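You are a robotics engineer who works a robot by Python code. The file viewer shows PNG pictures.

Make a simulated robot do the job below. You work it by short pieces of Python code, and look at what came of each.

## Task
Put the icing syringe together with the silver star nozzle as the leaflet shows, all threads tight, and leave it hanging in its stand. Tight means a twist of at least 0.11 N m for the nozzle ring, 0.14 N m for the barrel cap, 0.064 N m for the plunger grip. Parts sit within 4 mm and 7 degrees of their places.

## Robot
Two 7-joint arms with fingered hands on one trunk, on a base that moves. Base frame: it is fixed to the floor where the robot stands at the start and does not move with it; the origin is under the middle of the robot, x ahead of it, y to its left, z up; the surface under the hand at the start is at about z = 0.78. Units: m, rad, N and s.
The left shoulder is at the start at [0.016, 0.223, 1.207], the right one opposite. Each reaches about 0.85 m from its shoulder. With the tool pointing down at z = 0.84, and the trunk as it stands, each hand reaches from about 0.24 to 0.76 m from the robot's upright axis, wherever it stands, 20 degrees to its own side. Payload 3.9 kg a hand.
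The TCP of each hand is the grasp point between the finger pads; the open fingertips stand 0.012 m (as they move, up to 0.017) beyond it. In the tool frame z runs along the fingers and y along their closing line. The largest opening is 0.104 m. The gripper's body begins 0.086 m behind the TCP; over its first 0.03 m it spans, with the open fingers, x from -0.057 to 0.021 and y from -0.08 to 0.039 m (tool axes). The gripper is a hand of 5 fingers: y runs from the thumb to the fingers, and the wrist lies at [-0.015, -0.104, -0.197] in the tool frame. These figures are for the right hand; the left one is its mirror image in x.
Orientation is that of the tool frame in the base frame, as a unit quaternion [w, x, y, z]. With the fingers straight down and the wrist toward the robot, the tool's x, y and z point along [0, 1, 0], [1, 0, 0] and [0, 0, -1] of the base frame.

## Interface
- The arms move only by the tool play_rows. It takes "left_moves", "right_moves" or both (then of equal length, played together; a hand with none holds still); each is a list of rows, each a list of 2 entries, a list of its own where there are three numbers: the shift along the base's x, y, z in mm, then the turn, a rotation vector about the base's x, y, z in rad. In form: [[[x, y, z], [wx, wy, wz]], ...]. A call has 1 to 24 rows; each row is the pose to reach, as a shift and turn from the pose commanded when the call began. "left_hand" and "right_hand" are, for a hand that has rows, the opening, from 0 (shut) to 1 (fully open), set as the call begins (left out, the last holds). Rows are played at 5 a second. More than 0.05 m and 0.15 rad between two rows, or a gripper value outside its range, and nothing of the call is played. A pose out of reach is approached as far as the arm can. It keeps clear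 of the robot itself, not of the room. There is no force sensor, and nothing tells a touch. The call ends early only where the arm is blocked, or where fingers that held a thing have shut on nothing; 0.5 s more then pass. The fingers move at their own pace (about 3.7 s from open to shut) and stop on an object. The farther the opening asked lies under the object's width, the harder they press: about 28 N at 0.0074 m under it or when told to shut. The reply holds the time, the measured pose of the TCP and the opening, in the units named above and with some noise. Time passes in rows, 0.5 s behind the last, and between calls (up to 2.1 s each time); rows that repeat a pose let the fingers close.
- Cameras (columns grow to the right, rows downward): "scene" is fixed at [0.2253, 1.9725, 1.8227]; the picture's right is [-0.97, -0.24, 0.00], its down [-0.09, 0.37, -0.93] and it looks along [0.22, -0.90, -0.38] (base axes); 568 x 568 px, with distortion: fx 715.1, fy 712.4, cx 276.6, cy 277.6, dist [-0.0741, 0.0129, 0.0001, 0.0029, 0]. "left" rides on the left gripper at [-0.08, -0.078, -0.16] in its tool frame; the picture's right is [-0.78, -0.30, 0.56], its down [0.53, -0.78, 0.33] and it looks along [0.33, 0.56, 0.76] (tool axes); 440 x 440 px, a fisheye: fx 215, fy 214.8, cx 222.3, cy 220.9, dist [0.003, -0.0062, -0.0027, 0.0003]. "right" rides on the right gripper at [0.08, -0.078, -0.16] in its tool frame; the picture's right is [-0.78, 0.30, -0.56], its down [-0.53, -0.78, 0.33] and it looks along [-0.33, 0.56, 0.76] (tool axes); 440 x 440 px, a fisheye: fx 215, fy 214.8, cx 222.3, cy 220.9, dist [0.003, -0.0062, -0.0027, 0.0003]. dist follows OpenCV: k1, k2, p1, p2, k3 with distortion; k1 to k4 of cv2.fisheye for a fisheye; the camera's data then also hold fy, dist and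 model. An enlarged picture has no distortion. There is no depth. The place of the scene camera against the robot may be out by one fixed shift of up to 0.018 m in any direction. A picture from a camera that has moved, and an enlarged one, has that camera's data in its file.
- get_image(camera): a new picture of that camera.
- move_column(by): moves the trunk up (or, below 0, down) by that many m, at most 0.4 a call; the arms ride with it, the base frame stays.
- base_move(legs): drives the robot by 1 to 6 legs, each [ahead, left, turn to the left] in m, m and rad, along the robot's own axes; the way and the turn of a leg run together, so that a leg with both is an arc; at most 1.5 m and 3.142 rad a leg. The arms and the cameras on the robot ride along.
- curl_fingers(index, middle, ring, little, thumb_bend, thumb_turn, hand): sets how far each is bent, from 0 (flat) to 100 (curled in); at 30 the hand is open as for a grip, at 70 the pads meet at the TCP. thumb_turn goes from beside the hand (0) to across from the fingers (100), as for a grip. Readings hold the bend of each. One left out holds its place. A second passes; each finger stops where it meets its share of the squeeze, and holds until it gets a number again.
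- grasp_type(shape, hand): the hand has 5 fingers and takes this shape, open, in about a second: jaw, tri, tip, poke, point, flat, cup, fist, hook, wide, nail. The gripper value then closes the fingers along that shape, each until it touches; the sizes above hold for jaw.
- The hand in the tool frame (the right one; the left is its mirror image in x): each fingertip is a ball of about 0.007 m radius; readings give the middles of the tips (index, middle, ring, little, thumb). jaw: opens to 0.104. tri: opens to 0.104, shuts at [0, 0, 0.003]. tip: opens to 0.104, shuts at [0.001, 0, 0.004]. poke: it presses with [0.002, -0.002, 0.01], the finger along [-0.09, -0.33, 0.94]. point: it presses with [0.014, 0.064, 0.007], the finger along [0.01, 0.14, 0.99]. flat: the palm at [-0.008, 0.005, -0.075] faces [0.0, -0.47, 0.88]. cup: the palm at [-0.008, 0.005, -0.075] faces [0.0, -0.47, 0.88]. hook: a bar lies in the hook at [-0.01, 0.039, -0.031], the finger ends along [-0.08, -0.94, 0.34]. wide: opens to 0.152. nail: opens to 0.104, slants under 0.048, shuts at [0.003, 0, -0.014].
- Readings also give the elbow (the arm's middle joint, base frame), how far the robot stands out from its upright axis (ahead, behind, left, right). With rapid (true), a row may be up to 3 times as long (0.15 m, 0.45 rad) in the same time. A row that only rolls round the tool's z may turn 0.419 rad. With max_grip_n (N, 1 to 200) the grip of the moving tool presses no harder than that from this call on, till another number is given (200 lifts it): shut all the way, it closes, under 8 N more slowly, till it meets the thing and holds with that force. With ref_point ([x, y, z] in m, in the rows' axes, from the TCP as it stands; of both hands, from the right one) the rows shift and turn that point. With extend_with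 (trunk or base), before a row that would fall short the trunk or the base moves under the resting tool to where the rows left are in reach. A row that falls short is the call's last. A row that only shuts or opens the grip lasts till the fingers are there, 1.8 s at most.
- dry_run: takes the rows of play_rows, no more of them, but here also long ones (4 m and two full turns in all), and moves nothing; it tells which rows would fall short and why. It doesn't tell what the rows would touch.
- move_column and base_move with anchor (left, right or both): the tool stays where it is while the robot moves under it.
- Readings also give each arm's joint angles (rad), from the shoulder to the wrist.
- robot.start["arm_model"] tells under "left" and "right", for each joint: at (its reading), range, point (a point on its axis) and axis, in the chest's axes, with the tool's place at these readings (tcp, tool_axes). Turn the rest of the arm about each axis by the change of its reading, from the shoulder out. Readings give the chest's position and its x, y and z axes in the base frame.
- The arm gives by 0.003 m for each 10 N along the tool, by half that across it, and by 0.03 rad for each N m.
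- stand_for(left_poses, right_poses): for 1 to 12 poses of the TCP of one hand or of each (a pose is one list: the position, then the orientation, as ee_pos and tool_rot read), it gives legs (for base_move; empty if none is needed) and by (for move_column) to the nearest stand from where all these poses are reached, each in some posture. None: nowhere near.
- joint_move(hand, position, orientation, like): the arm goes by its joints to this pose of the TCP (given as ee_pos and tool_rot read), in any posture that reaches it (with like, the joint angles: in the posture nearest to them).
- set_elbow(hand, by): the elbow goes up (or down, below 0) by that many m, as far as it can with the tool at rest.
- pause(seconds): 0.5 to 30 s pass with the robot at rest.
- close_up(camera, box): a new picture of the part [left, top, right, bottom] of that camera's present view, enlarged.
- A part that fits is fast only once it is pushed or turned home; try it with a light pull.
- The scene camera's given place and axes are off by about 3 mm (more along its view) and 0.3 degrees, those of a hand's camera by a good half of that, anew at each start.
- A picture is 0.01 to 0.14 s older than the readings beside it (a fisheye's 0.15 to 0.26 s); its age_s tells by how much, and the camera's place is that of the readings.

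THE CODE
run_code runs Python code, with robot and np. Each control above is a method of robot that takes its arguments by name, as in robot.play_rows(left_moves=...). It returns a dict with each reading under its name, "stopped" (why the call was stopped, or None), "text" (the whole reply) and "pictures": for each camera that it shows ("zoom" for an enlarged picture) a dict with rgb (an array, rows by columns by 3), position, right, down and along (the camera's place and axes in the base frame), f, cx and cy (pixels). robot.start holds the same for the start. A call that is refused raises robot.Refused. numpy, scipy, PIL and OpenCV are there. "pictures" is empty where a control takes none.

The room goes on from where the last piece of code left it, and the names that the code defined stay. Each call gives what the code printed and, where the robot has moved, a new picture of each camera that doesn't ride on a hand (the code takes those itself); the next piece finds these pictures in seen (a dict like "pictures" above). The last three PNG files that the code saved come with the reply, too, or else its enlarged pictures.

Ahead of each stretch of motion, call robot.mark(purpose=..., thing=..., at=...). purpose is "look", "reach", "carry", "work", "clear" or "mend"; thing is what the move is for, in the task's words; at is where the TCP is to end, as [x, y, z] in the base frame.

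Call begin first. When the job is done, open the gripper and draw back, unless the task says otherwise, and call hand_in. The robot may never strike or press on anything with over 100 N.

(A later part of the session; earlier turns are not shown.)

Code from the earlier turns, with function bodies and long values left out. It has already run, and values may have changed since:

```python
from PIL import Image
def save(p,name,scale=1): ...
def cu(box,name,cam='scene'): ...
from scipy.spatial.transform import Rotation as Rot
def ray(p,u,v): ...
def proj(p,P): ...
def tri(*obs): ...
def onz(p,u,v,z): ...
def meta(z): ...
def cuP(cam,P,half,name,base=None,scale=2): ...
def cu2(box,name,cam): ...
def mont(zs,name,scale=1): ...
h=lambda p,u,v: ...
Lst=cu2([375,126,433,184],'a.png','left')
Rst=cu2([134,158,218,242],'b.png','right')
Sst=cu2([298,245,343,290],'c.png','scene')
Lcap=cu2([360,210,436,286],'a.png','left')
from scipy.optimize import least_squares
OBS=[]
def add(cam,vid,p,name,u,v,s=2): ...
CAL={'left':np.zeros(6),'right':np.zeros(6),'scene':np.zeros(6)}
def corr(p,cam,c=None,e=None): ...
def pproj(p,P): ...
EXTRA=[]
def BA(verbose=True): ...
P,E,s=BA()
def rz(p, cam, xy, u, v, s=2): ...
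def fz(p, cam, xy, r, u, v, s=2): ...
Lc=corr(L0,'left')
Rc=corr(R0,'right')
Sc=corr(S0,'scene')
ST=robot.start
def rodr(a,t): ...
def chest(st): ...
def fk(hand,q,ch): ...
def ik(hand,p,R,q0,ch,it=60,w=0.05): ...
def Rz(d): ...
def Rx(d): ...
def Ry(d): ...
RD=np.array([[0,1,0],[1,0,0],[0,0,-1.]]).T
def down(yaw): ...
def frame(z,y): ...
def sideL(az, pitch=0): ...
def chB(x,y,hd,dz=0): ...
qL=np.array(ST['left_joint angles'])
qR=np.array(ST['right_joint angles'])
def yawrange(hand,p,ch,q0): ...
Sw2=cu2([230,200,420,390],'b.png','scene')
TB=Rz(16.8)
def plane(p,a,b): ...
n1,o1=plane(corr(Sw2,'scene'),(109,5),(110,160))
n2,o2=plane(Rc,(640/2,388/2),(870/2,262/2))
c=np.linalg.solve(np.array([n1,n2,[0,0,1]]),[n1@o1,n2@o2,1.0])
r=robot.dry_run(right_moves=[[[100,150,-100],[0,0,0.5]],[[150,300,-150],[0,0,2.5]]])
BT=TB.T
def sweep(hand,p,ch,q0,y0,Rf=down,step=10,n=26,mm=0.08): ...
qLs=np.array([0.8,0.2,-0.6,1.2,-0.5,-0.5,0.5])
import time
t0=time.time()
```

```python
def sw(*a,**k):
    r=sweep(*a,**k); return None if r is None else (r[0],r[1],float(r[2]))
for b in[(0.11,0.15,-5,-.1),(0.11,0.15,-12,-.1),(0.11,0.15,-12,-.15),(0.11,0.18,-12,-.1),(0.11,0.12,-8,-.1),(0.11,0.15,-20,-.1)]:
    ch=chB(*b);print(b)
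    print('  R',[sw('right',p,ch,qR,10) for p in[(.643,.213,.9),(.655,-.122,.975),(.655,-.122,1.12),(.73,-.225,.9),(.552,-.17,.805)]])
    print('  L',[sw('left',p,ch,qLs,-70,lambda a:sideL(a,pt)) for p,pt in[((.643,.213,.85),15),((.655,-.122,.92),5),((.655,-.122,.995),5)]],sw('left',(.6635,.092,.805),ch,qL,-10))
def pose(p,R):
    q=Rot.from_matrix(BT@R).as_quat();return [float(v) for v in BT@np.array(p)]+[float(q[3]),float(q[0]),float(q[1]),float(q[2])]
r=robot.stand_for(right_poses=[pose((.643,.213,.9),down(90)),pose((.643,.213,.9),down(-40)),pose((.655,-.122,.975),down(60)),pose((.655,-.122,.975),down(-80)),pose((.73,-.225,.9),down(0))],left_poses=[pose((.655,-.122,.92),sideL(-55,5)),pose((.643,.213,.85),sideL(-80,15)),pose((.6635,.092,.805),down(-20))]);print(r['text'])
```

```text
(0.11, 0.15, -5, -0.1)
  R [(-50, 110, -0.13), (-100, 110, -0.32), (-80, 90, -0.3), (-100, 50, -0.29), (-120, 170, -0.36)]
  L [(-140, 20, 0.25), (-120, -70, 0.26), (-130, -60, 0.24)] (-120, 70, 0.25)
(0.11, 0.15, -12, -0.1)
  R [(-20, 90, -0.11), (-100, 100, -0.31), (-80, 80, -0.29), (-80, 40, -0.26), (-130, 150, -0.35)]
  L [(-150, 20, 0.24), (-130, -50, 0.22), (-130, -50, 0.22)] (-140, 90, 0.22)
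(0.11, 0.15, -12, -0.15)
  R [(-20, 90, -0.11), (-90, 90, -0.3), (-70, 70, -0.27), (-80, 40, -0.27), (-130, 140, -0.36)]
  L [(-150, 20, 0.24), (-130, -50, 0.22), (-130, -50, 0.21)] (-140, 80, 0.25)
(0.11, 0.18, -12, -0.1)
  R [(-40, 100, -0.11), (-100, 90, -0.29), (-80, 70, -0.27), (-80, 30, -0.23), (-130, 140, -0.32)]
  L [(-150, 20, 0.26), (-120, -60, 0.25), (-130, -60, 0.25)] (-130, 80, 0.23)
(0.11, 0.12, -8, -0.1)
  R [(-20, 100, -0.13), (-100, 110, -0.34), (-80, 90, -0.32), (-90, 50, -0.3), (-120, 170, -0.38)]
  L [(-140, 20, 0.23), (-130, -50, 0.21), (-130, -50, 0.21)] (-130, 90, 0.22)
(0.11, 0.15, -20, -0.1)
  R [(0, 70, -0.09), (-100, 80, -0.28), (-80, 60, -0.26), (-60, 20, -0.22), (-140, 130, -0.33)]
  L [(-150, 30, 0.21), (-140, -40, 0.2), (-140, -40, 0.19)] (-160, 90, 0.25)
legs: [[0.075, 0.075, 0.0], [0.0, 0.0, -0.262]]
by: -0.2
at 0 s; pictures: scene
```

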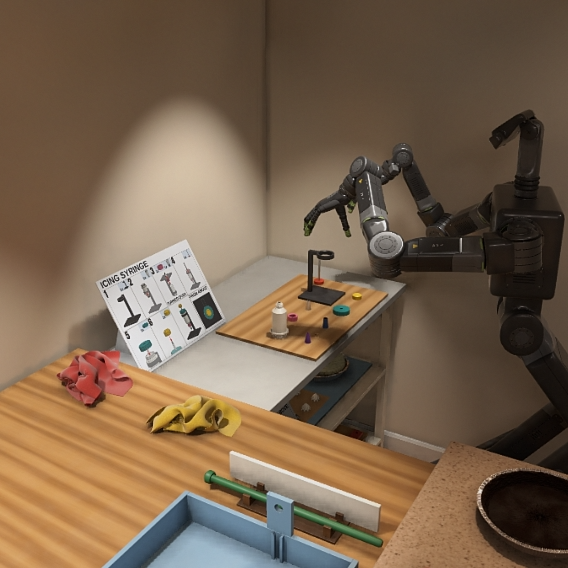

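```python
from scipy.spatial.transform import Slerp
def follow(hand,q,wps,ch,n=8,it=8):
    tr=0;mm=9;em=0;el=9;ez=9
    for (p0,R0_),(p1,R1_) in zip(wps[:-1],wps[1:]):
        rv=Rot.from_matrix(R1_@R0_.T).as_rotvec()
        for s in np.linspace(0,1,n+1)[1:]:
            qn,e,m,pts=ik(hand,np.array(p0)*(1-s)+np.array(p1)*s,Rot.from_rotvec(rv*s).as_matrix()@R0_,q,ch,it)
            tr+=np.linalg.norm(qn-q);q=qn;mm=min(mm,m);em=max(em,e);el=min(el,pts[3][1]);ez=min(ez,pts[3][2])
    return q,tr,mm,em,el,ez
ch=chB(0.11,0.17,-10,-.1)
pL0,RL0=(.6635,.092,.85),down(-30)
qL0=ik('left',np.array(pL0),RL0,qL,ch,100)[0]
xR,RR,_,_=fk('right',qR,ch)
res=[]
t0=time.time()
for H in[(.58,.12,1.06),(.62,.16,1.08)]:
  for az in(-100,-85):
    for rl in(-30,0,30,60,90):
      RL=Rz(az)@Rx(-rl)@frame([1,0,0],[0,1,0])   # rl>0: thumb up
      a=follow('left',qL0,[(pL0,RL0),(H,RL),((.643,.28,.87),sideL(-80,15))],ch)
      for rel in(100,-100):
        zR=-RL[:,2]; yR=rodr(RL[:,2],np.radians(-rel))@RL[:,1]
        RH=frame(zR,yR)
        b=follow('right',qR,[(xR,RR),(H,RH),((.643,.213,.95),down(80))],ch)
        res.append((H,az,rl,rel));print(H,az,rl,rel,'yL',RL[:,1].round(1),'yR',yR.round(1),np.round(a[1:],2),np.round(b[1:],2))
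print(time.time()-t0)
```

```text
(0.58, 0.12, 1.06) -100 -30 100 yL [ 0.9 -0.2  0.5] yR [ 0.3 -0.1 -0.9] [3.96 0.54 0.   0.47 0.87] [ 6.23  0.    0.01 -0.3   0.96]
(0.58, 0.12, 1.06) -100 -30 -100 yL [ 0.9 -0.2  0.5] yR [-0.6  0.1  0.8] [3.96 0.54 0.   0.47 0.87] [ 5.71  0.22  0.   -0.28  0.83]
(0.58, 0.12, 1.06) -100 0 100 yL [ 1.  -0.2  0. ] yR [-0.2  0.  -1. ] [2.34 0.44 0.   0.47 0.91] [ 8.41  0.    0.64 -0.31  0.98]
(0.58, 0.12, 1.06) -100 0 -100 yL [ 1.  -0.2  0. ] yR [-0.2  0.   1. ] [2.34 0.44 0.   0.47 0.91] [ 4.88  0.17  0.   -0.28  0.82]
(0.58, 0.12, 1.06) -100 30 100 yL [ 0.9 -0.2 -0.5] yR [-0.6  0.1 -0.8] [2.98 0.43 0.   0.46 0.92] [ 7.7   0.    0.65 -0.32  0.99]
(0.58, 0.12, 1.06) -100 30 -100 yL [ 0.9 -0.2 -0.5] yR [ 0.3 -0.1  0.9] [2.98 0.43 0.   0.46 0.92] [ 4.26  0.13  0.   -0.28  0.81]
(0.58, 0.12, 1.06) -100 60 100 yL [ 0.5 -0.1 -0.9] yR [-0.9  0.2 -0.3] [3.68 0.47 0.   0.45 0.93] [ 7.71  0.    0.66 -0.31  1.01]
(0.58, 0.12, 1.06) -100 60 -100 yL [ 0.5 -0.1 -0.9] yR [ 0.8 -0.1  0.6] [3.68 0.47 0.   0.45 0.93] [ 4.    0.09  0.   -0.28  0.81]
(0.58, 0.12, 1.06) -100 90 100 yL [ 0. -0. -1.] yR [-1.   0.2  0.2] [4.54 0.42 0.   0.44 0.95] [ 6.81  0.12  0.   -0.28  0.83]
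(0.58, 0.12, 1.06) -100 90 -100 yL [ 0. -0. -1.] yR [ 1.  -0.2  0.2] [4.54 0.42 0.   0.44 0.95] [ 4.49  0.04  0.   -0.28  0.82]
(0.58, 0.12, 1.06) -85 -30 100 yL [0.9 0.1 0.5] yR [ 0.3  0.  -0.9] [2.7  0.39 0.   0.47 0.85] [ 5.69  0.    0.01 -0.31  0.97]
(0.58, 0.12, 1.06) -85 -30 -100 yL [0.9 0.1 0.5] yR [-0.6 -0.1  0.8] [2.7  0.39 0.   0.47 0.85] [ 6.03  0.06  0.   -0.28  0.84]
(0.58, 0.12, 1.06) -85 0 100 yL [1.  0.1 0. ] yR [-0.2 -0.  -1. ] [3.09 0.27 0.   0.47 0.86] [ 6.56  0.    0.02 -0.31  0.98]
(0.58, 0.12, 1.06) -85 0 -100 yL [1.  0.1 0. ] yR [-0.2 -0.   1. ] [3.09 0.27 0.   0.47 0.86] [ 4.83  0.17  0.   -0.28  0.84]
(0.58, 0.12, 1.06) -85 30 100 yL [ 0.9  0.1 -0.5] yR [-0.6 -0.1 -0.8] [3.63 0.27 0.   0.46 0.89] [ 7.35  0.    0.66 -0.32  0.99]
(0.58, 0.12, 1.06) -85 30 -100 yL [ 0.9  0.1 -0.5] yR [0.3 0.  0.9] [3.63 0.27 0.   0.46 0.89] [ 3.98  0.12  0.   -0.28  0.83]
(0.58, 0.12, 1.06) -85 60 100 yL [ 0.5  0.  -0.9] yR [-0.9 -0.1 -0.3] [4.17 0.35 0.   0.45 0.91] [ 7.88  0.    0.67 -0.31  1.01]
(0.58, 0.12, 1.06) -85 60 -100 yL [ 0.5  0.  -0.9] yR [0.8 0.1 0.6] [4.17 0.35 0.   0.45 0.91] [ 3.64  0.07  0.   -0.28  0.83]
(0.58, 0.12, 1.06) -85 90 100 yL [ 0.  0. -1.] yR [-1.  -0.1  0.2] [4.69 0.12 0.   0.44 0.95] [ 8.93  0.    0.68 -0.31  1.02]
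(0.58, 0.12, 1.06) -85 90 -100 yL [ 0.  0. -1.] yR [1.  0.1 0.2] [4.69 0.12 0.   0.44 0.95] [ 3.89  0.03  0.   -0.28  0.84]
(0.62, 0.16, 1.08) -100 -30 100 yL [ 0.9 -0.2  0.5] yR [ 0.3 -0.1 -0.9] [4.   0.6  0.   0.48 0.88] [ 6.19  0.    0.01 -0.3   0.96]
(0.62, 0.16, 1.08) -100 -30 -100 yL [ 0.9 -0.2  0.5] yR [-0.6  0.1  0.8] [4.   0.6  0.   0.48 0.88] [ 5.94  0.21  0.   -0.28  0.84]
(0.62, 0.16, 1.08) -100 0 100 yL [ 1.  -0.2  0. ] yR [-0.2  0.  -1. ] [2.36 0.54 0.   0.47 0.91] [ 8.25  0.    0.64 -0.31  0.98]
(0.62, 0.16, 1.08) -100 0 -100 yL [ 1.  -0.2  0. ] yR [-0.2  0.   1. ] [2.36 0.54 0.   0.47 0.91] [ 4.98  0.17  0.   -0.28  0.83]
(0.62, 0.16, 1.08) -100 30 100 yL [ 0.9 -0.2 -0.5] yR [-0.6  0.1 -0.8] [2.87 0.52 0.   0.46 0.92] [ 7.51  0.    0.66 -0.31  0.99]
(0.62, 0.16, 1.08) -100 30 -100 yL [ 0.9 -0.2 -0.5] yR [ 0.3 -0.1  0.9] [2.87 0.52 0.   0.46 0.92] [ 4.28  0.13  0.   -0.28  0.83]
(0.62, 0.16, 1.08) -100 60 100 yL [ 0.5 -0.1 -0.9] yR [-0.9  0.2 -0.3] [3.63 0.53 0.   0.45 0.93] [ 7.86  0.    0.67 -0.31  1.01]
(0.62, 0.16, 1.08) -100 60 -100 yL [ 0.5 -0.1 -0.9] yR [ 0.8 -0.1  0.6] [3.63 0.53 0.   0.45 0.93] [ 3.99  0.08  0.   -0.28  0.83]
(0.62, 0.16, 1.08) -100 90 100 yL [ 0. -0. -1.] yR [-1.   0.2  0.2] [4.58 0.39 0.   0.44 0.95] [ 7.19  0.12  0.   -0.28  0.84]
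(0.62, 0.16, 1.08) -100 90 -100 yL [ 0. -0. -1.] yR [ 1.  -0.2  0.2] [4.58 0.39 0.   0.44 0.95] [ 4.55  0.04  0.   -0.28  0.84]
(0.62, 0.16, 1.08) -85 -30 100 yL [0.9 0.1 0.5] yR [ 0.3  0.  -0.9] [2.36 0.48 0.   0.48 0.89] [ 5.69  0.    0.01 -0.3   0.97]
(0.62, 0.16, 1.08) -85 -30 -100 yL [0.9 0.1 0.5] yR [-0.6 -0.1  0.8] [2.36 0.48 0.   0.48 0.89] [ 6.94  0.    1.03 -0.28  0.85]
(0.62, 0.16, 1.08) -85 0 100 yL [1.  0.1 0. ] yR [-0.2 -0.  -1. ] [2.81 0.38 0.   0.47 0.89] [ 6.73  0.    0.02 -0.31  0.98]
(0.62, 0.16, 1.08) -85 0 -100 yL [1.  0.1 0. ] yR [-0.2 -0.   1. ] [2.81 0.38 0.   0.47 0.89] [ 5.09  0.17  0.   -0.28  0.85]
(0.62, 0.16, 1.08) -85 30 100 yL [ 0.9  0.1 -0.5] yR [-0.6 -0.1 -0.8] [3.36 0.39 0.   0.46 0.91] [ 7.49  0.    0.67 -0.31  1.  ]
(0.62, 0.16, 1.08) -85 30 -100 yL [ 0.9  0.1 -0.5] yR [0.3 0.  0.9] [3.36 0.39 0.   0.46 0.91] [ 4.02  0.12  0.   -0.28  0.85]
(0.62, 0.16, 1.08) -85 60 100 yL [ 0.5  0.  -0.9] yR [-0.9 -0.1 -0.3] [3.92 0.45 0.   0.45 0.93] [ 8.29  0.    0.68 -0.31  1.01]
(0.62, 0.16, 1.08) -85 60 -100 yL [ 0.5  0.  -0.9] yR [0.8 0.1 0.6] [3.92 0.45 0.   0.45 0.93] [ 3.62  0.07  0.   -0.28  0.85]
(0.62, 0.16, 1.08) -85 90 100 yL [ 0.  0. -1.] yR [-1.  -0.1  0.2] [4.59 0.28 0.   0.44 0.95] [ 8.72  0.    0.68 -0.31  1.02]
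(0.62, 0.16, 1.08) -85 90 -100 yL [ 0.  0. -1.] yR [1.  0.1 0.2] [4.59 0.28 0.   0.44 0.95] [ 3.88  0.03  0.   -0.28  0.86]
1.5585219860076904
at 0 s; pictures: none, as the robot has not moved
```

```python
def q2R(q): return Rot.from_quat([q[1],q[2],q[3],q[0]]).as_matrix()
LAST=dict(ST)
def upd(r):
    LAST.update({k:v for k,v in r.items() if k!='pictures'}); return r
def cur(hand): return TB@np.array(LAST[hand+'_ee_pos']),TB@q2R(LAST[hand+'_tool_rot'])
def chb():
    c=chest(LAST);return TB@c[0],TB@c[1]
def show(hands=('left','right')):
    print('t',LAST['t'],'stopped',LAST['stopped'],'base',LAST['robot x, y, heading'],'chest',chb()[0])
    for hd in hands:
        p,R=cur(hd);print(hd,'p',p,'z',R[:,2].round(3),'y',R[:,1].round(3),'w',LAST[hd+'_grip_width'],'elbow',(TB@np.array(LAST[hd+'_elbow'])).round(3))
        print('   q',LAST[hd+'_joint angles'],'bend',LAST[hd+'_bend'])
        print('   tips',(np.array(LAST[hd+'_fingertips'])*1000).round(1).tolist())
def mark(purpose,thing,pb): robot.mark(purpose=purpose,thing=thing,at=[float(v) for v in BT@np.array(pb,float)])
mark('reach','silver star nozzle',[.657,-.005,.81])
v=Rz(np.degrees(.2315+.005))@np.array([.1345,.081,0])/.991
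r=upd(robot.base_move(legs=[[0.02,0.05,0],[float(v[0]),float(v[1]),-0.463]]));print(r['text'][:300]);show()
if not r['stopped']:
    r=upd(robot.move_column(by=-0.10));print(r['text']);show()
```

```text
t: 2.8
left_ee_pos: [0.6284, -0.1319, 1.1277]
left_tool_rot: [-0.002, 0.85, 0.527, 0.0]
left_grip_width: 0.1036
left_shape: jaw
left_bend: [30.0, 30.0, 30.0, 30.0, 30.0, 97.0]
left_fingertips: [[-0.0062, 0.0582, 0.0036], [0.0114, 0.0588, 0.0045], [0.0273, 0.0598, -0.0006], [0.0437, 0.057, -0.019], [
t 2.8 stopped None base [0.1552, 0.1305, -0.458] chest [0.0879 0.1739 1.2075]
left p [0.6397 0.0554 1.1277] z [-0.003  0.003 -1.   ] y [ 0.986 -0.167 -0.003] w 0.1036 elbow [0.485 0.347 1.172]
   q [1.447, 0.08, -0.976, 1.475, 0.695, -1.854, 1.012] bend [30.0, 30.0, 30.0, 30.0, 30.0, 97.0]
   tips [[-6.2, 58.2, 3.6], [11.4, 58.8, 4.5], [27.3, 59.8, -0.6], [43.7, 57.0, -19.0], [-0.1, -58.8, 1.4]]
right p [ 0.5032 -0.2872  1.0921] z [-0.005  0.004 -1.   ] y [ 0.986 -0.167 -0.005] w 0.1038 elbow [ 0.239 -0.283  1.032]
   q [0.766, 0.667, 0.112, 1.918, 0.724, -2.011, 0.141] bend [30.0, 30.0, 30.0, 30.0, 30.0, 97.0]
   tips [[5.7, 58.1, 3.0], [-10.9, 59.0, 3.3], [-27.5, 58.1, 0.2], [-43.5, 56.9, -19.7], [0.4, -58.0, 1.4]]
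t: 4.5
left_ee_pos: [0.6256, -0.1301, 1.0294]
left_tool_rot: [-0.001, 0.85, 0.527, 0.0]
left_grip_width: 0.1036
left_shape: jaw
left_bend: [30.0, 30.0, 30.0, 30.0, 30.0, 97.0]
left_fingertips: [[-0.0062, 0.0582, 0.0036], [0.0114, 0.0588, 0.0045], [0.0273, 0.0598, -0.0006], [0.0437, 0.057, -0.019], [-0.0001, -0.0588, 0.0014]]
left_joint angles: [1.412, -0.002, -0.801, 1.574, 0.51, -2.018, 0.922]
left_elbow: [0.5683, 0.1586, 1.0294]
right_ee_pos: [0.3978, -0.4201, 0.9936]
right_tool_rot: [-0.004, 0.849, 0.528, -0.001]
right_grip_width: 0.1038
right_shape: jaw
right_bend: [30.0, 30.0, 30.0, 30.0, 30.0, 97.0]
right_fingertips: [[0.0057, 0.0581, 0.003], [-0.0109, 0.059, 0.0033], [-0.0275, 0.0581, 0.0002], [-0.0435, 0.0569, -0.0197], [0.0004, -0.058, 0.0014]]
right_joint angles: [0.799, 0.85, 0.059, 1.995, 0.925, -1.937, 0.295]
right_elbow: [0.1176, -0.3756, 0.9468]
trunk travel left (down, up): [-0.221, 0.17]
robot x, y, heading: [0.1553, 0.1305, -0.458]
stands out: [0.615, 0.406, 0.287, 0.547]
chest position: [0.1549, 0.1305, 1.1051]
chest axes: [[0.891, -0.4413, -0.1065], [0.444, 0.896, 0.0018], [0.0946, -0.0489, 0.9943]]
t 4.5 stopped None base [0.1553, 0.1305, -0.458] chest [0.1106 0.1697 1.1051]
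left p [0.6365 0.0563 1.0294] z [-0.002  0.001 -1.   ] y [ 0.986 -0.167 -0.002] w 0.1036 elbow [0.498 0.316 1.029]
   q [1.412, -0.002, -0.801, 1.574, 0.51, -2.018, 0.922] bend [30.0, 30.0, 30.0, 30.0, 30.0, 97.0]
   tips [[-6.2, 58.2, 3.6], [11.4, 58.8, 4.5], [27.3, 59.8, -0.6], [43.7, 57.0, -19.0], [-0.1, -58.8, 1.4]]
right p [ 0.5022 -0.2872  0.9936] z [-0.007  0.004 -1.   ] y [ 0.986 -0.164 -0.008] w 0.1038 elbow [ 0.221 -0.326  0.947]
   q [0.799, 0.85, 0.059, 1.995, 0.925, -1.937, 0.295] bend [30.0, 30.0, 30.0, 30.0, 30.0, 97.0]
   tips [[5.7, 58.1, 3.0], [-10.9, 59.0, 3.3], [-27.5, 58.1, 0.2], [-43.5, 56.9, -19.7], [0.4, -58.0, 1.4]]
at 5 s; pictures: scene
```

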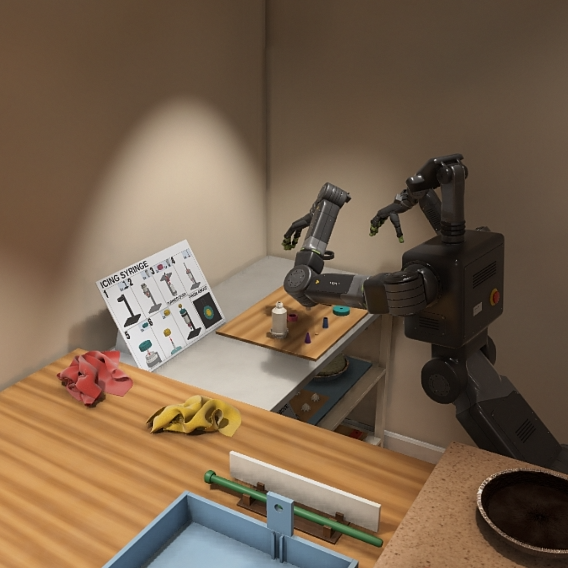

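```python
from PIL import ImageDraw
def grab(cam): return robot.get_image(camera=cam)['pictures'][cam]
def circ(c,r,ax=(0,0,1),n=72):
    ax=np.array(ax,float);ax/=np.linalg.norm(ax);a=np.cross(ax,[1,0,0] if abs(ax[0])<.9 else [0,1,0]);a/=np.linalg.norm(a);b=np.cross(ax,a)
    t=np.linspace(0,2*np.pi,n,endpoint=False);return np.array(c)+r*(np.cos(t)[:,None]*a+np.sin(t)[:,None]*b)
L1=grab('left');R1=grab('right');mont([L1,R1],'a.png',1.5)
ZL={n:cuP('left',P[n],hf,None,L1) for n,hf in[('noztip',18),('ring',18),('cap',25),('stand',38)]}
ZR={n:cuP('right',P[n],hf,None,R1) for n,hf in[('noztip',15),('neck',15),('cap',20),('stand',28),('rodtip',15),('ring',15)]}
def grid(zs,name,nc=3):
    ims=[Image.fromarray(z['rgb'] if isinstance(z,dict) else z) for z in zs];w,hh=ims[0].size
    m=Image.new('RGB',(w*nc,hh*((len(ims)+nc-1)//nc)))
    for i,im in enumerate(ims): m.paste(im,((i%nc)*w,(i//nc)*hh))
    m.save(name)
grid(ZL.values(),'b.png',2);grid(ZR.values(),'c.png',3)
```

```text
at 5 s; pictures: a.png, b.png, c.png
```

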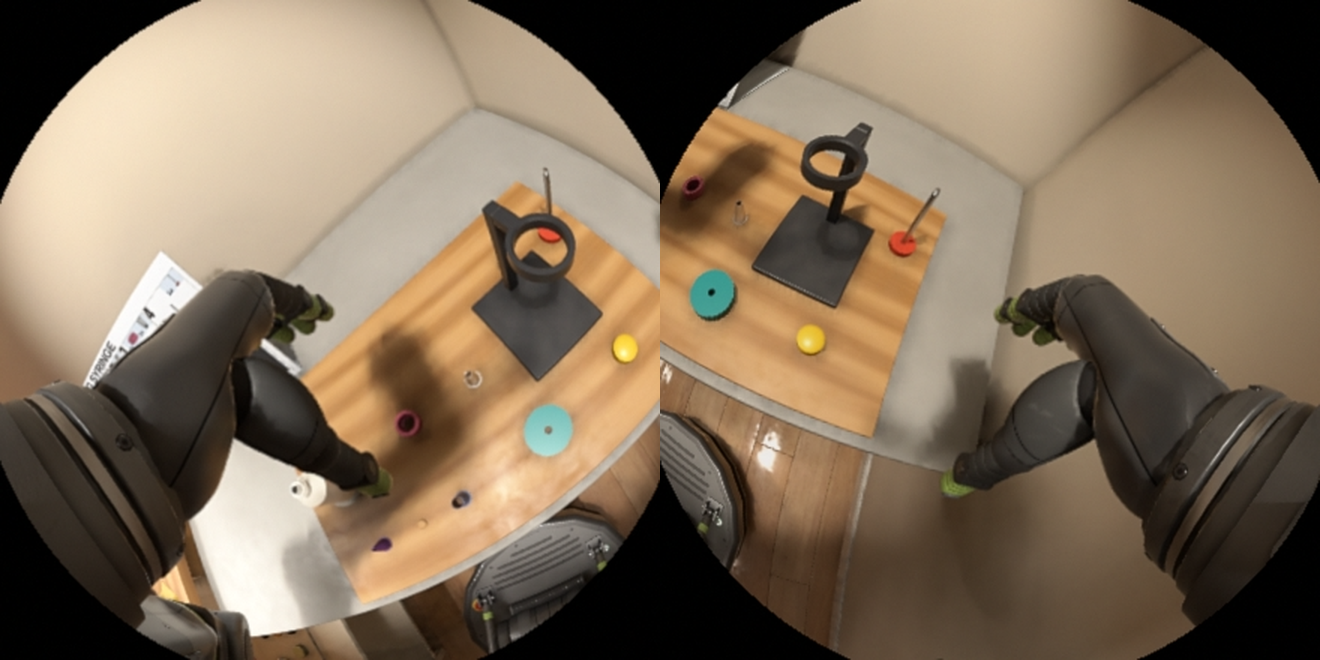

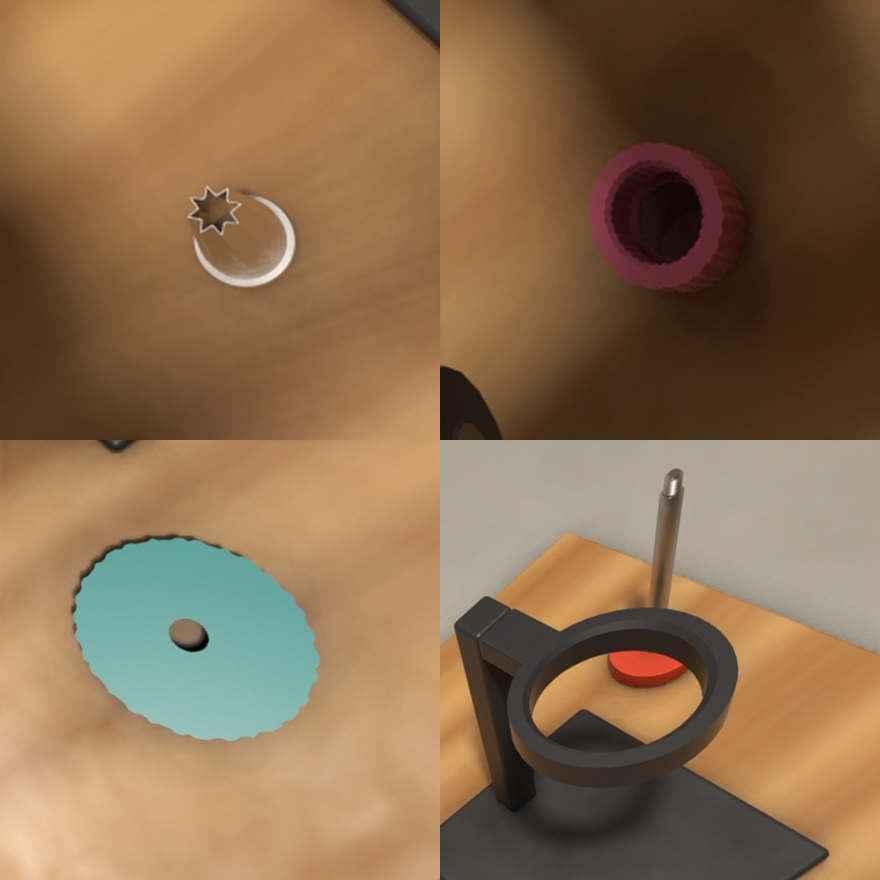

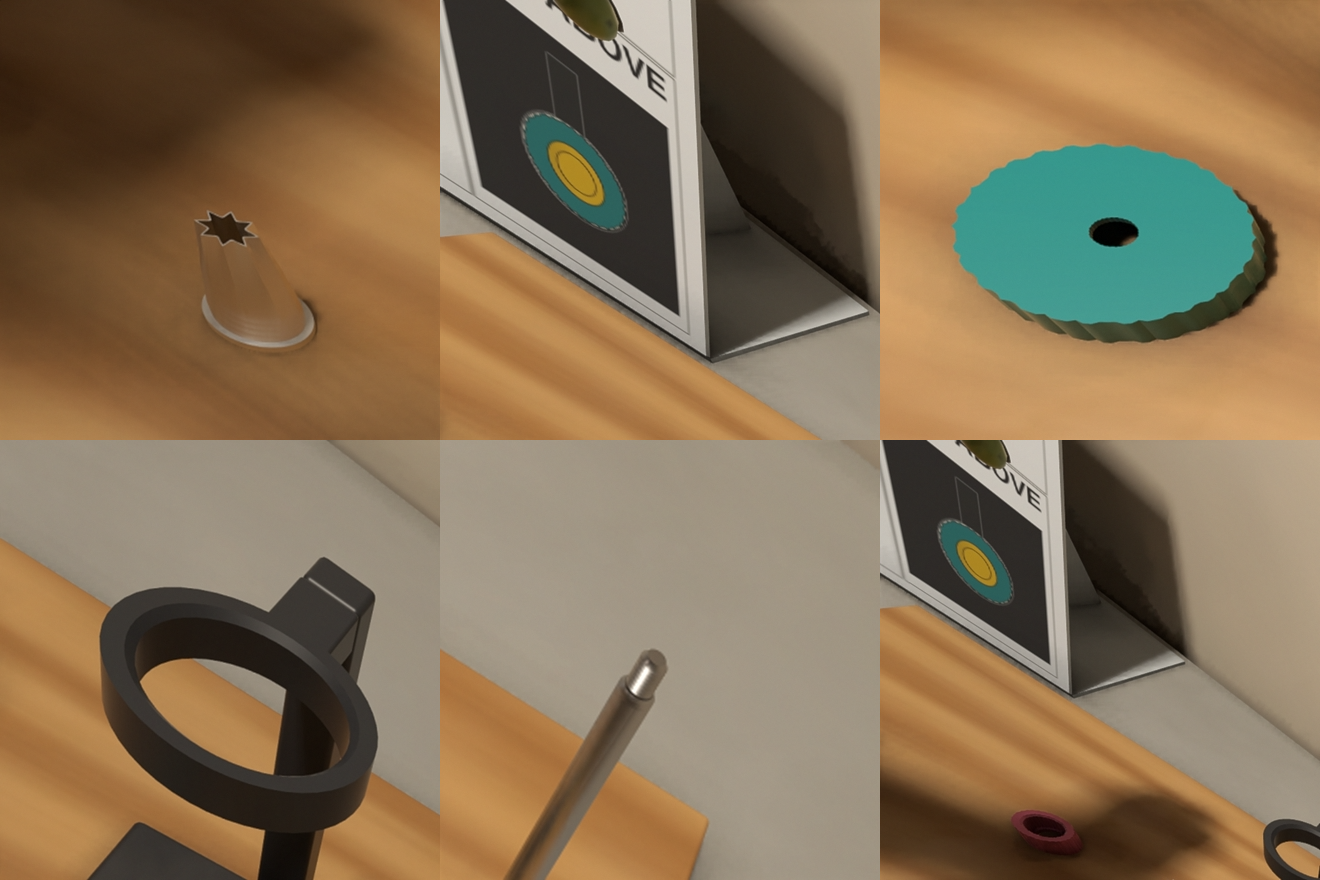

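```python
from scipy import ndimage as ndi
ZL['neck']=cuP('left',P['neck'],15,'a.png',L1)
add('left','L1',ZL['noztip'],'noztip',214.3,210.3,1)
add('left','L1',ZL['ring'],'ring',656.5-440,215.5,1)
add('left','L1',ZL['cap'],'cap',188.7,635-440,1)
add('left','L1',ZL['stand'],'rodtip',675.5-440,472-440,1)
add('right','R1',ZR['noztip'],'noztip',226,228.7,1)
add('right','R1',ZR['cap'],'cap',1114-880,232,1)
add('right','R1',ZR['rodtip'],'rodtip',656-440,656.5-440,1)
def fitcirc(p,c,r,ax=(0,0,1),rng=15,keep=None,sig=1.0,scales=(0.98,0.99,1,1.01,1.02)):
    im=p['rgb'].astype(float);im=np.log(im+20)
    gx=np.stack([ndi.gaussian_filter(im[...,k],sig,order=(0,1)) for k in range(3)]);gy=np.stack([ndi.gaussian_filter(im[...,k],sig,order=(1,0)) for k in range(3)])
    uv=pproj(p,circ(c,r,ax,120));c0=pproj(p,c)[0]
    t=np.roll(uv,-1,0)-np.roll(uv,1,0);n=np.stack([t[:,1],-t[:,0]],1);n/=np.linalg.norm(n,axis=1)[:,None]
    if keep is not None: k=keep(uv);uv=uv[k];n=n[k]
    def sc(x):
        w=c0+(uv-c0)*x[2]+x[:2];co=[w[:,1],w[:,0]]
        g=np.stack([ndi.map_coordinates(gx[k],co,order=1)*n[:,0]+ndi.map_coordinates(gy[k],co,order=1)*n[:,1] for k in range(3)])
        return -np.mean(np.sqrt(np.linalg.norm(g,axis=0)))
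    best=min(((sc(np.array([a,b,1.])),a,b) for a in np.arange(-rng,rng+1,1.5) for b in np.arange(-rng,rng+1,1.5)))
    from scipy.optimize import minimize
    x0=np.array([best[1],best[2],1.]);s=minimize(sc,x0,method='Nelder-Mead',options=dict(initial_simplex=[x0,x0+[1,0,0],x0+[0,1,0],x0+[0,0,.01]],xatol=1e-3))
    return c0+s.x[:2],s.x[2],-s.fun
for cam,vid,z in[('left','L1',ZL['stand']),('right','R1',ZR['stand']),('left','L0',Lst),('right','R0',Rst),('scene','S',Sst)]:
    c,s_,sc=fitcirc(corr(z,cam),P['stand'],.030);print(vid,c,s_,sc,pproj(corr(z,cam),P['stand']))
    if vid in('L1','R1'): add(cam,vid,z,'stand',c[0],c[1],1)
P,E,s=BA(); print(s.fun[:2*len(OBS)].round(1)); print({k:(v*1000).round(2) for k,v in E.items()})
print(pproj(corr(ZL['neck'],'left'),P['neck'])*2+.5)
```

```text
L1 [172.5018 245.9943] 1.0085694975526511 0.45877376945083104 [[174.9913 245.6298]]
R1 [248.8938 249.9441] 1.00452422460581 0.5067454118947473 [[246.8642 257.53  ]]
L0 [154.2987 274.4051] 0.9990963418449958 0.4354209313628889 [[155.4403 276.1281]]
R0 [141.8579 140.2716] 0.996865085231201 0.4995175654513151 [[139.3516 141.6491]]
S [346.3831 101.6031] 1.0004853951208734 0.4996893495802505 [[347.884  101.9482]]
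cost 33.88367186872402 56
left [-0.1867  0.3377  0.7921 -0.888  -1.0014  0.1891]
right [ 0.4343 -1.8252  0.0268 -1.3138  3.0811  1.9572]
scene [18.4017  0.1741 26.2235 -2.7262 -1.6559  1.5702]
basec1 [ 0.5578 -0.2354  0.8063] [0.9237 0.8197 1.7057]
blue [ 0.5474 -0.0747  0.8288] [0.9316 0.9434 1.6841]
cap [ 0.5149 -0.1945  0.8119] [0.8131 0.7011 1.671 ]
grip [ 0.4799 -0.3207  0.8099] [0.8056 0.8702 1.7278]
neck [0.6757 0.0162 0.9106] [1.2015 1.0837 1.5458]
noztip [ 0.6264 -0.1947  0.8292] [1.0415 0.7596 1.6319]
piston [ 0.6328 -0.4238  0.8092] [1.172  1.1906 1.8229]
post1 [ 0.6529 -0.3167  0.9605] [1.1252 0.87   1.4339]
post2 [ 0.6484 -0.3298  0.9611] [1.1203 0.8866 1.4379]
purple [0.5813 0.0389 0.8289] [1.0589 1.1011 1.7168]
ring [ 0.66   -0.104   0.8121] [1.1438 0.8654 1.6904]
rodtip [ 0.6319 -0.423   0.9224] [1.1531 1.0948 1.5012]
shoulder [0.6756 0.0162 0.8824] [1.2058 1.0814 1.5993]
stand [ 0.5908 -0.3049  0.9618] [0.9684 0.7873 1.375 ]
[-1.5  1.3  0.1  0.5  0.8 -0.1  0.4  1.   0.4 -0.2 -0.2 -0.4 -0.5  0.3  1.1 -0.5  0.2  0.2 -0.2  0.4 -1.  -0.1 -0.6 -0.1 -1.2 -1.   2.3 -0.7  0.6 -0.1 -0.
  0.  -0.  -0.   1.2 -0.3  1.3 -0.7  0.6  0.7 -0.6  0.7 -0.7 -0.1  0.1 -0.1 -0.4  0.6 -0.4 -0.1  1.1  0.1  0.  -1.   0.   0.2  0.1 -0.8 -0.6  0.1 -0.1  0.1
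  0.3 -0.5 -0.3 -0.2 -0.   0.2  0.  -0.3  0.5  0.3 -0.2  0.  -0.6 -1.1  0.6  0.1  0.6 -0.5 -0.3 -1.4  0.  -0.7 -0.3  1.1  0.5 -0.4 -0.3  0.3 -0.5  0.2  0.9
  1.  -0.9  0.6]
{'L0': array([-0.14,  0.21, -0.12, -0.64, -0.1 ,  0.07]), 'L1': array([ 0.14, -0.21,  0.13,  0.6 ,  0.06, -0.06]), 'R0': array([ 0.22, -0.13,  0.02,  0.1 ,  0.48,  0.29]), 'R1': array([-0.22,  0.1 , -0.02, -0.16, -0.36, -0.22])}
[[450.7809 423.6672]]
at 5 s; pictures: a.png
```

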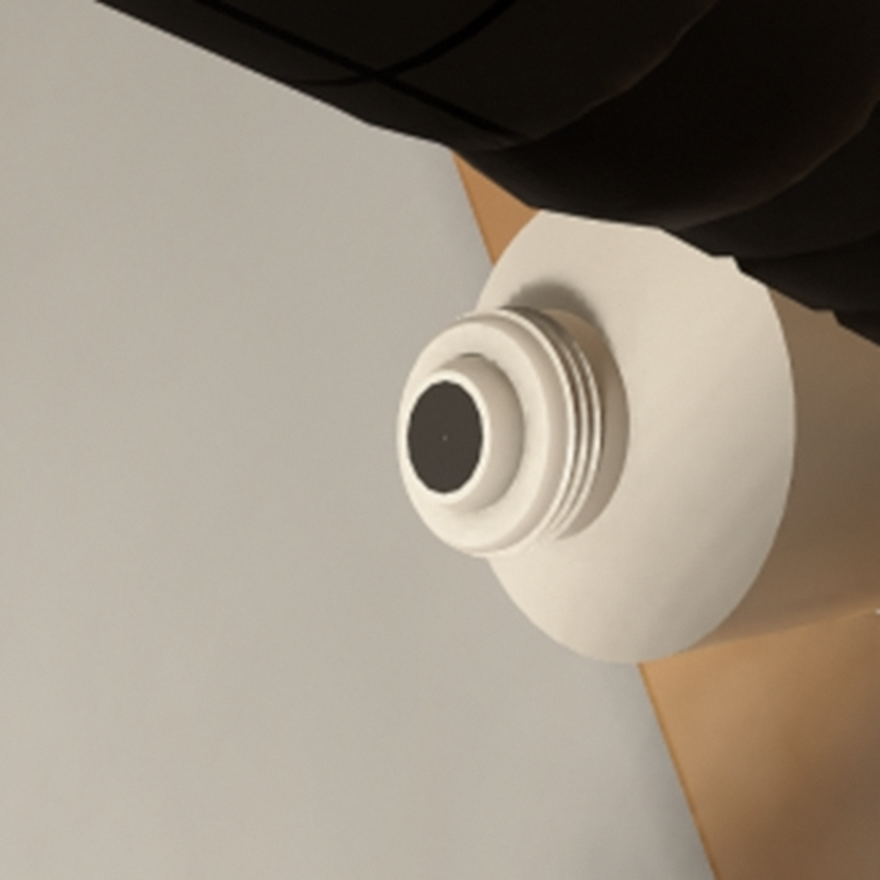

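```python
OBS[:]=[o for o in OBS if not(o[5]=='stand' and o[1] in('L0','R0','S'))]
add('left','L0',Lst,'stand',154.3,274.4,1);add('right','R0',Rst,'stand',141.86,140.27,1);add('scene','S',Sst,'stand',346.38,101.6,1)
add('left','L1',ZL['neck'],'neck',445,437)
def BA(verbose=True,sp=.0005,sr=.001):
    names=sorted({o[5] for o in OBS}); names=[n for n in names if sum(o[5]==n for o in OBS)>1]
    vids=sorted({o[1] for o in OBS if o[0]!='scene'})
    X0=[tri(*[(corr(o[2],o[0]),o[3],o[4]) for o in OBS if o[5]==n])[0] for n in names]
    x0=np.concatenate([CAL['left'],CAL['right'],CAL['scene'],np.zeros(6*len(vids))]+X0+[np.zeros(3)])
    def un(x):
        C={'left':x[:6],'right':x[6:12],'scene':x[12:18]}
        E={v:x[18+6*i:24+6*i] for i,v in enumerate(vids)}
        k=18+6*len(vids)
        return C,E,{n:x[k+3*i:k+3*i+3] for i,n in enumerate(names)}
    ob=[o for o in OBS if o[5] in names]
    A=np.array([Rot.from_matrix(np.stack([o[2]['right'],o[2]['down'],o[2]['along']],1)).as_matrix() for o in ob]);O=np.array([o[2]['position'] for o in ob])
    K=np.array([[o[2]['f'],o[2]['cx']-o[3],o[2]['cy']-o[4]] for o in ob]);old=np.array([o[1] in('L0','R0') for o in ob])
    def f(x):
        C,E,P=un(x)
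        c=np.array([C[o[0]]+E.get(o[1],0) for o in ob]);X=np.array([P[o[5]] for o in ob])
        X=np.where(old[:,None],X@Rz(np.degrees(x[-1])).T+[x[-3],x[-2],0],X)
        l=np.einsum('nji,nj->ni',A,X-O)-c[:,:3];l=Rot.from_rotvec(c[:,3:]).inv().apply(l)
        r=list((K[:,:1]*l[:,:2]/l[:,2:]+K[:,1:]).ravel())
        for cam in('left','right'): r+=list(C[cam]/np.array([.0012]*3+[.002]*3))
        r+=list(C['scene']/np.array([.009]*3+[.004]*3))
        for v in vids: r+=list(E[v]/np.array([sp]*3+[sr]*3))
        r+=list((P['neck'][:2]-P['shoulder'][:2])/.0003)+list((P['piston'][:2]-P['rodtip'][:2])/.0005)+list(x[-3:]/[.003,.003,.005])
        for g in EXTRA: r+=list(g(C,E,P))
        return np.array(r)
    s=least_squares(f,x0,x_scale=1e-3)
    C,E,P=un(s.x)
    cov=np.linalg.inv(s.jac.T@s.jac); sd=un(np.sqrt(np.diag(cov)))[2]
    for k in C: CAL[k]=C[k].copy()
    if verbose:
        print('cost',round(s.cost,1),len(s.fun)-len(x0),'odo',s.x[-3:]*1000,'maxres',np.abs(s.fun[:2*len(ob)]).max().round(1))
        for k in C: print(k,(C[k]*1000).round(2))
        for n in P: print(n,TB@P[n],(sd[n]*1000).round(1))
        print({k:(v*1000).round(1).tolist() for k,v in E.items()})
    return P,E,s
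EXTRA[:]=[lambda C,E,P:[(P['purple'][2]-P['noztip'][2])/.0003,(P['blue'][2]-P['noztip'][2])/.0003]]
P,E,s=BA()
```

```text
cost 21.5 62 odo [ 0.7527 -0.777  -0.6174] maxres 1.7
left [-0.34  1.    0.55 -1.06 -0.04 -0.12]
right [ 0.97 -0.31 -0.08 -1.55  2.12  1.69]
scene [15.66  2.48 15.83 -2.75 -0.7  -1.1 ]
basec1 [ 0.6012 -0.0641  0.804 ] [1.1 1.1 1.7]
blue [0.5444 0.0878 0.8267] [1.1 1.2 1.6]
cap [ 0.5481 -0.0371  0.8097] [1.1 1.  1.6]
grip [ 0.5511 -0.1688  0.8078] [1.1 1.2 1.7]
neck [0.6415 0.2128 0.9086] [1.3 1.3 1.4]
noztip [ 0.6555 -0.0049  0.8268] [1.2 1.1 1.6]
piston [ 0.728  -0.2233  0.8069] [1.3 1.4 1.7]
post1 [ 0.7168 -0.1146  0.9586] [1.3 1.1 1.3]
post2 [ 0.7163 -0.1285  0.9592] [1.3 1.2 1.3]
purple [0.5439 0.207  0.8267] [1.2 1.3 1.6]
ring [0.6614 0.0922 0.8096] [1.3 1.1 1.6]
rodtip [ 0.7276 -0.2233  0.9202] [1.3 1.3 1.4]
shoulder [0.6413 0.2127 0.8801] [1.3 1.3 1.5]
stand [ 0.6541 -0.1214  0.9599] [1.1 1.1 1.3]
{'L0': [-0.5, 0.2, -0.6, -0.3, -0.3, -0.1], 'L1': [0.4, -0.1, 0.6, 0.1, 0.2, 0.1], 'R0': [0.6, -0.3, -0.1, 0.1, 0.9, 0.6], 'R1': [-0.4, 0.2, 0.1, -0.4, -0.4, -0.2]}
at 5 s; pictures: none, as the robot has not moved
```

```python
from scipy.interpolate import CubicSpline, PchipInterpolator
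CMD={hd:cur(hd) for hd in('left','right')}
def dense(p0,R0_,wps,m=400):
    # rounded path (quadratic B-spline corners) through via points
    ps=[np.array(p0,float)]+[np.array(w[0],float) for w in wps];Rs=[R0_]
    for w in wps: Rs.append(Rs[-1] if w[1] is None else w[1])
    qs=[Rot.from_matrix(R).as_quat() for R in Rs]
    for i in range(1,len(qs)):
        if qs[i]@qs[i-1]<0: qs[i]=-qs[i]
    C=np.hstack([ps,qs]);k=min(2,len(C)-1)
    from scipy.interpolate import BSpline
    kn=np.r_[[0]*k,np.linspace(0,1,len(C)-k+1),[1]*k]
    X=BSpline(kn,C,k)(np.linspace(0,1,m));return X[:,:3],Rot.from_quat(X[:,3:])
def plan(hand,wps,v=.03,w=.11,n=None,ease=True):
    p,R=dense(*CMD[hand],wps)
    ds=np.maximum(np.linalg.norm(np.diff(p,axis=0),axis=1)/v,(R[1:]*R[:-1].inv()).magnitude()/w)+1e-9
    S=np.r_[0,np.cumsum(ds)]
    if n is None: n=max(1,int(np.ceil(S[-1]))+(2 if ease and S[-1]>2 else 0))
    wt=np.ones(n)
    if ease and n>=5: wt[0]=.45;wt[1]=.85;wt[-2]=.7;wt[-1]=.3
    t=np.cumsum(wt)/wt.sum()*S[-1];t[-1]=S[-1]
    pp=np.stack([np.interp(t,S,p[:,i]) for i in range(3)],1);RR=Slerp(S,R)(np.minimum(t,S[-1])).as_matrix()
    return list(zip(pp,RR))
def rows_of(hand,poses):
    p0,R0_=CMD[hand]
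    return [[[float(a) for a in BT@(p-p0)*1000],[float(a) for a in BT@Rot.from_matrix(R@R0_.T).as_rotvec()]] for p,R in poses]
def both(lw,rw,**k):
    n=max(len(plan('left',lw,**k)),len(plan('right',rw,**k)));k['n']=n
    return dict(left=plan('left',lw,**k),right=plan('right',rw,**k))
def dry(left=None,right=None):
    a={}
    for hd,ps in(('left',left),('right',right)):
        if ps:
            idx=np.unique(np.linspace(0,len(ps)-1,min(24,len(ps))).round().astype(int)); a[hd+'_moves']=rows_of(hd,[ps[i] for i in idx])
    r=robot.dry_run(**a);t=[l for l in r['text'].split('\n') if 'fingertips' not in l];print('dry:',t);return not any('would fall short: row' in l for l in t)
def predict(hand,poses,w=0.02):
    q=np.array(LAST[hand+'_joint angles']);o=[]
    for p,R in poses:
        q,e,m,pts=ik(hand,p,R,q,chb(),8,w);o.append(np.r_[e,m,pts[3],pts[5]])
    o=np.array(o);print(hand,'n',len(poses),'err',o[:,0].max().round(4),'margin',o[:,1].min().round(2),'elbow min',o[:,2:5].min(0).round(3),'end',o[-1,2:5].round(3),'wrist min',o[:,5:].min(0).round(3),'end',o[-1,5:].round(3),'q',q.round(2))
def go(left=None,right=None,**kw):
    n=len(left or right);nc=-(-n//24);sz=-(-n//nc)
    for i in range(0,n,sz):
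        a=dict(kw) if i==0 else {}
        if left: a['left_moves']=rows_of('left',left[i:i+sz])
        if right: a['right_moves']=rows_of('right',right[i:i+sz])
        r=upd(robot.play_rows(**a))
        for hd,ps in(('left',left),('right',right)):
            if ps:
                CMD[hd]=ps[i:i+sz][-1];p,R=cur(hd)
                print(hd,'meas-cmd',((p-CMD[hd][0])*1000).round(1),(Rot.from_matrix(R@CMD[hd][1].T).as_rotvec()*1000).round(1),'w',LAST[hd+'_grip_width'])
        extra=[l for l in r['text'].split('\n') if l.split(':')[0] not in ST]
        if extra: print(extra)
        if r['stopped'] or any('short' in l for l in extra):
            print('STOPPED',r['stopped']);raise RuntimeError('stopped')
    return r
def fwd(az,pitch): return Rz(az)@Ry(pitch-90)@RD   # fingers pitched down by pitch, thumb below/behind
Pb={n:TB@P[n] for n in P}
mv=both([((.655,-.006,.875),down(-30))],[((.60,-.16,1.06),fwd(30,55))],v=.02,w=.08)
predict('left',mv['left']);predict('right',mv['right'])
if dry(**mv):
    upd(robot.grasp_type(shape='tri',hand='left'));show(['left'])
    go(**mv,left_hand=0.32,max_grip_n=6);show()
    L2=grab('left');R2=grab('right');mont([L2,R2],'a.png',1.5)
```

```text
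left n 14 err 0.0 margin 0.03 elbow min [0.492 0.32  0.994] end [0.492 0.341 0.994] wrist min [0.537 0.059 1.072] end [0.572 0.059 1.072] q [ 1.32  0.08 -1.16  1.41  0.67 -1.41  0.8 ]
right n 14 err 0.0 margin 0.13 elbow min [ 0.208 -0.333  0.935] end [ 0.238 -0.307  0.935] wrist min [ 0.395 -0.284  1.162] end [ 0.435 -0.272  1.162] q [ 0.8   0.77 -0.04  1.92  1.34 -1.22 -0.18]
dry: ['every row is in reach']
t 5.5 stopped None base [0.1552, 0.1305, -0.458] chest [0.1108 0.1696 1.1051]
left p [0.6375 0.0561 1.0277] z [-0.003  0.003 -1.   ] y [ 0.986 -0.167 -0.003] w 0.102 elbow [0.498 0.316 1.029]
   q [1.412, -0.003, -0.801, 1.569, 0.508, -2.014, 0.92] bend [31.0, 30.0, 93.0, 92.0, 30.0, 97.0]
   tips [[-9.2, 57.8, 3.2], [8.4, 59.1, 4.7], [25.1, -7.5, -53.3], [36.4, -7.8, -54.5], [-0.1, -58.8, 1.4]]
left meas-cmd [-0.4  1.9 -1.8] [0.  0.  2.2] w 0.0336
right meas-cmd [0.9 0.7 0.6] [ 5.1 -4.9 -8.1] w 0.1038
["left joints allow a turn about the tool's z of: [1.571, -1.396]", "right joints allow a turn about the tool's z of: [1.396, -2.967]"]
t 9.3 stopped None base [0.1553, 0.1305, -0.458] chest [0.111  0.17   1.1055]
left p [ 0.6546 -0.0041  0.8732] z [ 0.  0. -1.] y [ 0.867 -0.498  0.   ] w 0.0336 elbow [0.496 0.348 1.002]
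   q [1.344, 0.103, -1.204, 1.431, 0.702, -1.396, 0.84] bend [57.0, 57.0, 95.0, 96.0, 58.0, 100.0]
   tips [[-9.1, 24.1, 3.6], [7.3, 24.7, 3.9], [24.7, -7.4, -55.0], [36.3, -8.4, -62.8], [-0.3, -23.4, 3.2]]
right p [ 0.6009 -0.1593  1.0606] z [ 0.503  0.287 -0.815] y [0.71  0.401 0.579] w 0.1038 elbow [ 0.257 -0.282  0.913]
   q [0.799, 0.654, 0.054, 1.941, 1.26, -1.335, -0.192] bend [30.0, 30.0, 30.0, 30.0, 30.0, 97.0]
   tips [[5.7, 58.1, 3.0], [-10.9, 59.0, 3.3], [-27.5, 58.1, 0.2], [-43.5, 56.9, -19.7], [0.4, -58.0, 1.4]]
at 9 s; pictures: scene, a.png
```

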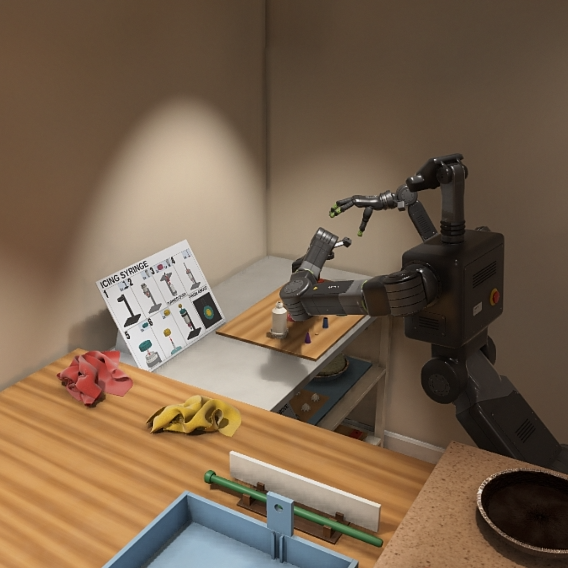

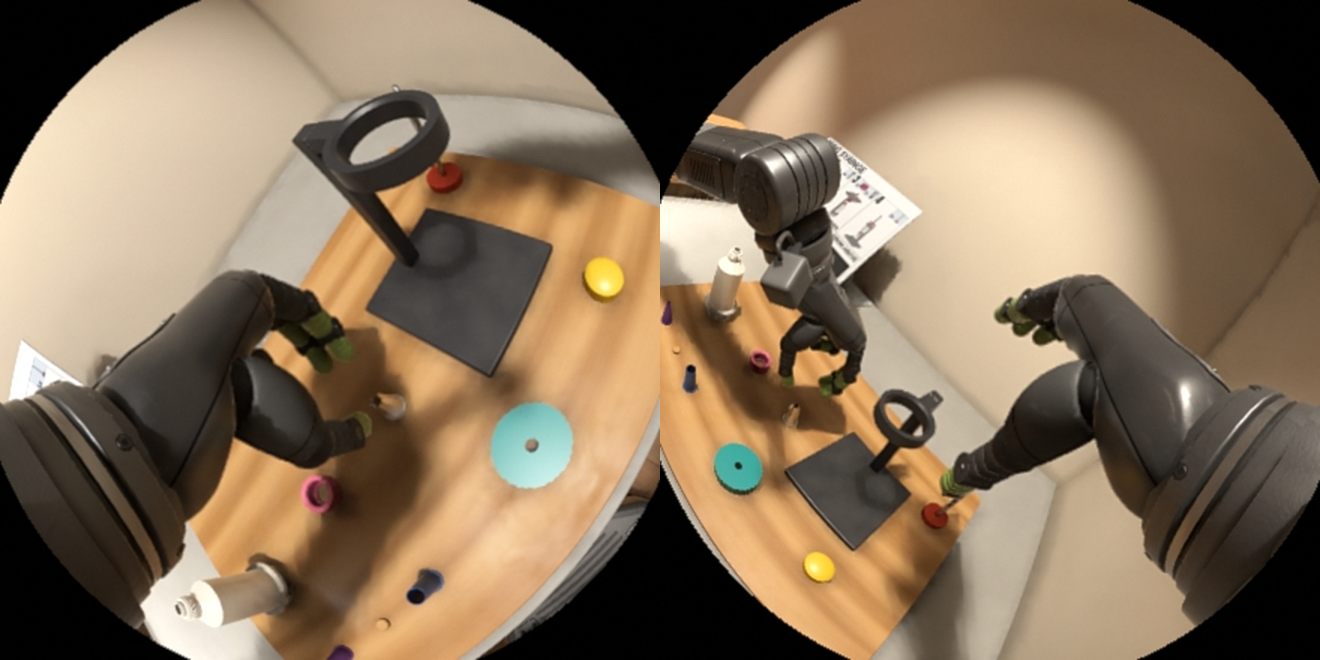

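```python
def toB(p):
    q=dict(p)
    for k in('position','right','down','along'): q[k]=TB@np.array(p[k])
    return q
def draw(z,items,scale=1):
    im=Image.fromarray(z['rgb']).resize((int(z['rgb'].shape[1]*scale),)*2,Image.LANCZOS);d=ImageDraw.Draw(im)
    for uv,col in items:
        for u,v in np.atleast_2d(uv):
            u=(u+.5)*scale-.5;v=(v+.5)*scale-.5
            if len(np.atleast_2d(uv))==1: d.line([u-4,v,u+4,v],fill=col);d.line([u,v-4,u,v+4],fill=col)
            else: d.ellipse([u-.7,v-.7,u+.7,v+.7],fill=col)
    return np.array(im)
RAD={'cap':.00465,'neck':.0051,'ring':.0164,'stand':.030,'grip':.016,'piston':.0189}
def auto(cam,vid,base,items,rng=20):
    out=[];zs={}
    for n,hf in items:
        z=cuP(cam,P[n],hf,None,base);q=corr(z,cam);zs[n]=z;c0=pproj(q,P[n])[0]
        if n in RAD:
            c,s_,sc=fitcirc(q,P[n],RAD[n],rng=rng);print(vid,n,(c-c0).round(1),round(s_,3),round(sc,2))
            out.append(draw(z,[(c+(pproj(q,circ(P[n],RAD[n],n=24))-c0)*s_,'lime'),(c0,'red')]));PEND.append((cam,vid,z,n,c[0],c[1],1))
        else: out.append(draw(z,[(c0,'red')]))
    return out,zs
PEND=[]
a,ZL=auto('left','L2',L2,[('noztip',22),('ring',22),('cap',20),('stand',48),('neck',15),('grip',22)])
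b,ZR=auto('right','R2',R2,[('noztip',15),('ring',15),('cap',15),('stand',28),('neck',12),('grip',15)])
grid(a,'b.png');grid(b,'c.png')
```

```text
L2 ring [-7.8 -0.5] 0.989 0.37
L2 cap [-10.6   0.4] 0.988 0.76
L2 stand [-6.6  2.4] 0.989 0.45
L2 neck [-1.4 -2.8] 0.935 0.8
L2 grip [-8.5 -0.1] 0.991 0.48
R2 ring [ 14.4 -13.5] 0.982 0.4
R2 cap [ 15.1 -17.8] 0.968 0.75
R2 stand [  9.1 -17.3] 0.982 0.47
R2 neck [14.8 -8.4] 0.927 0.79
R2 grip [ 15.5 -22.5] 0.978 0.46
at 9 s; pictures: b.png, c.png
```

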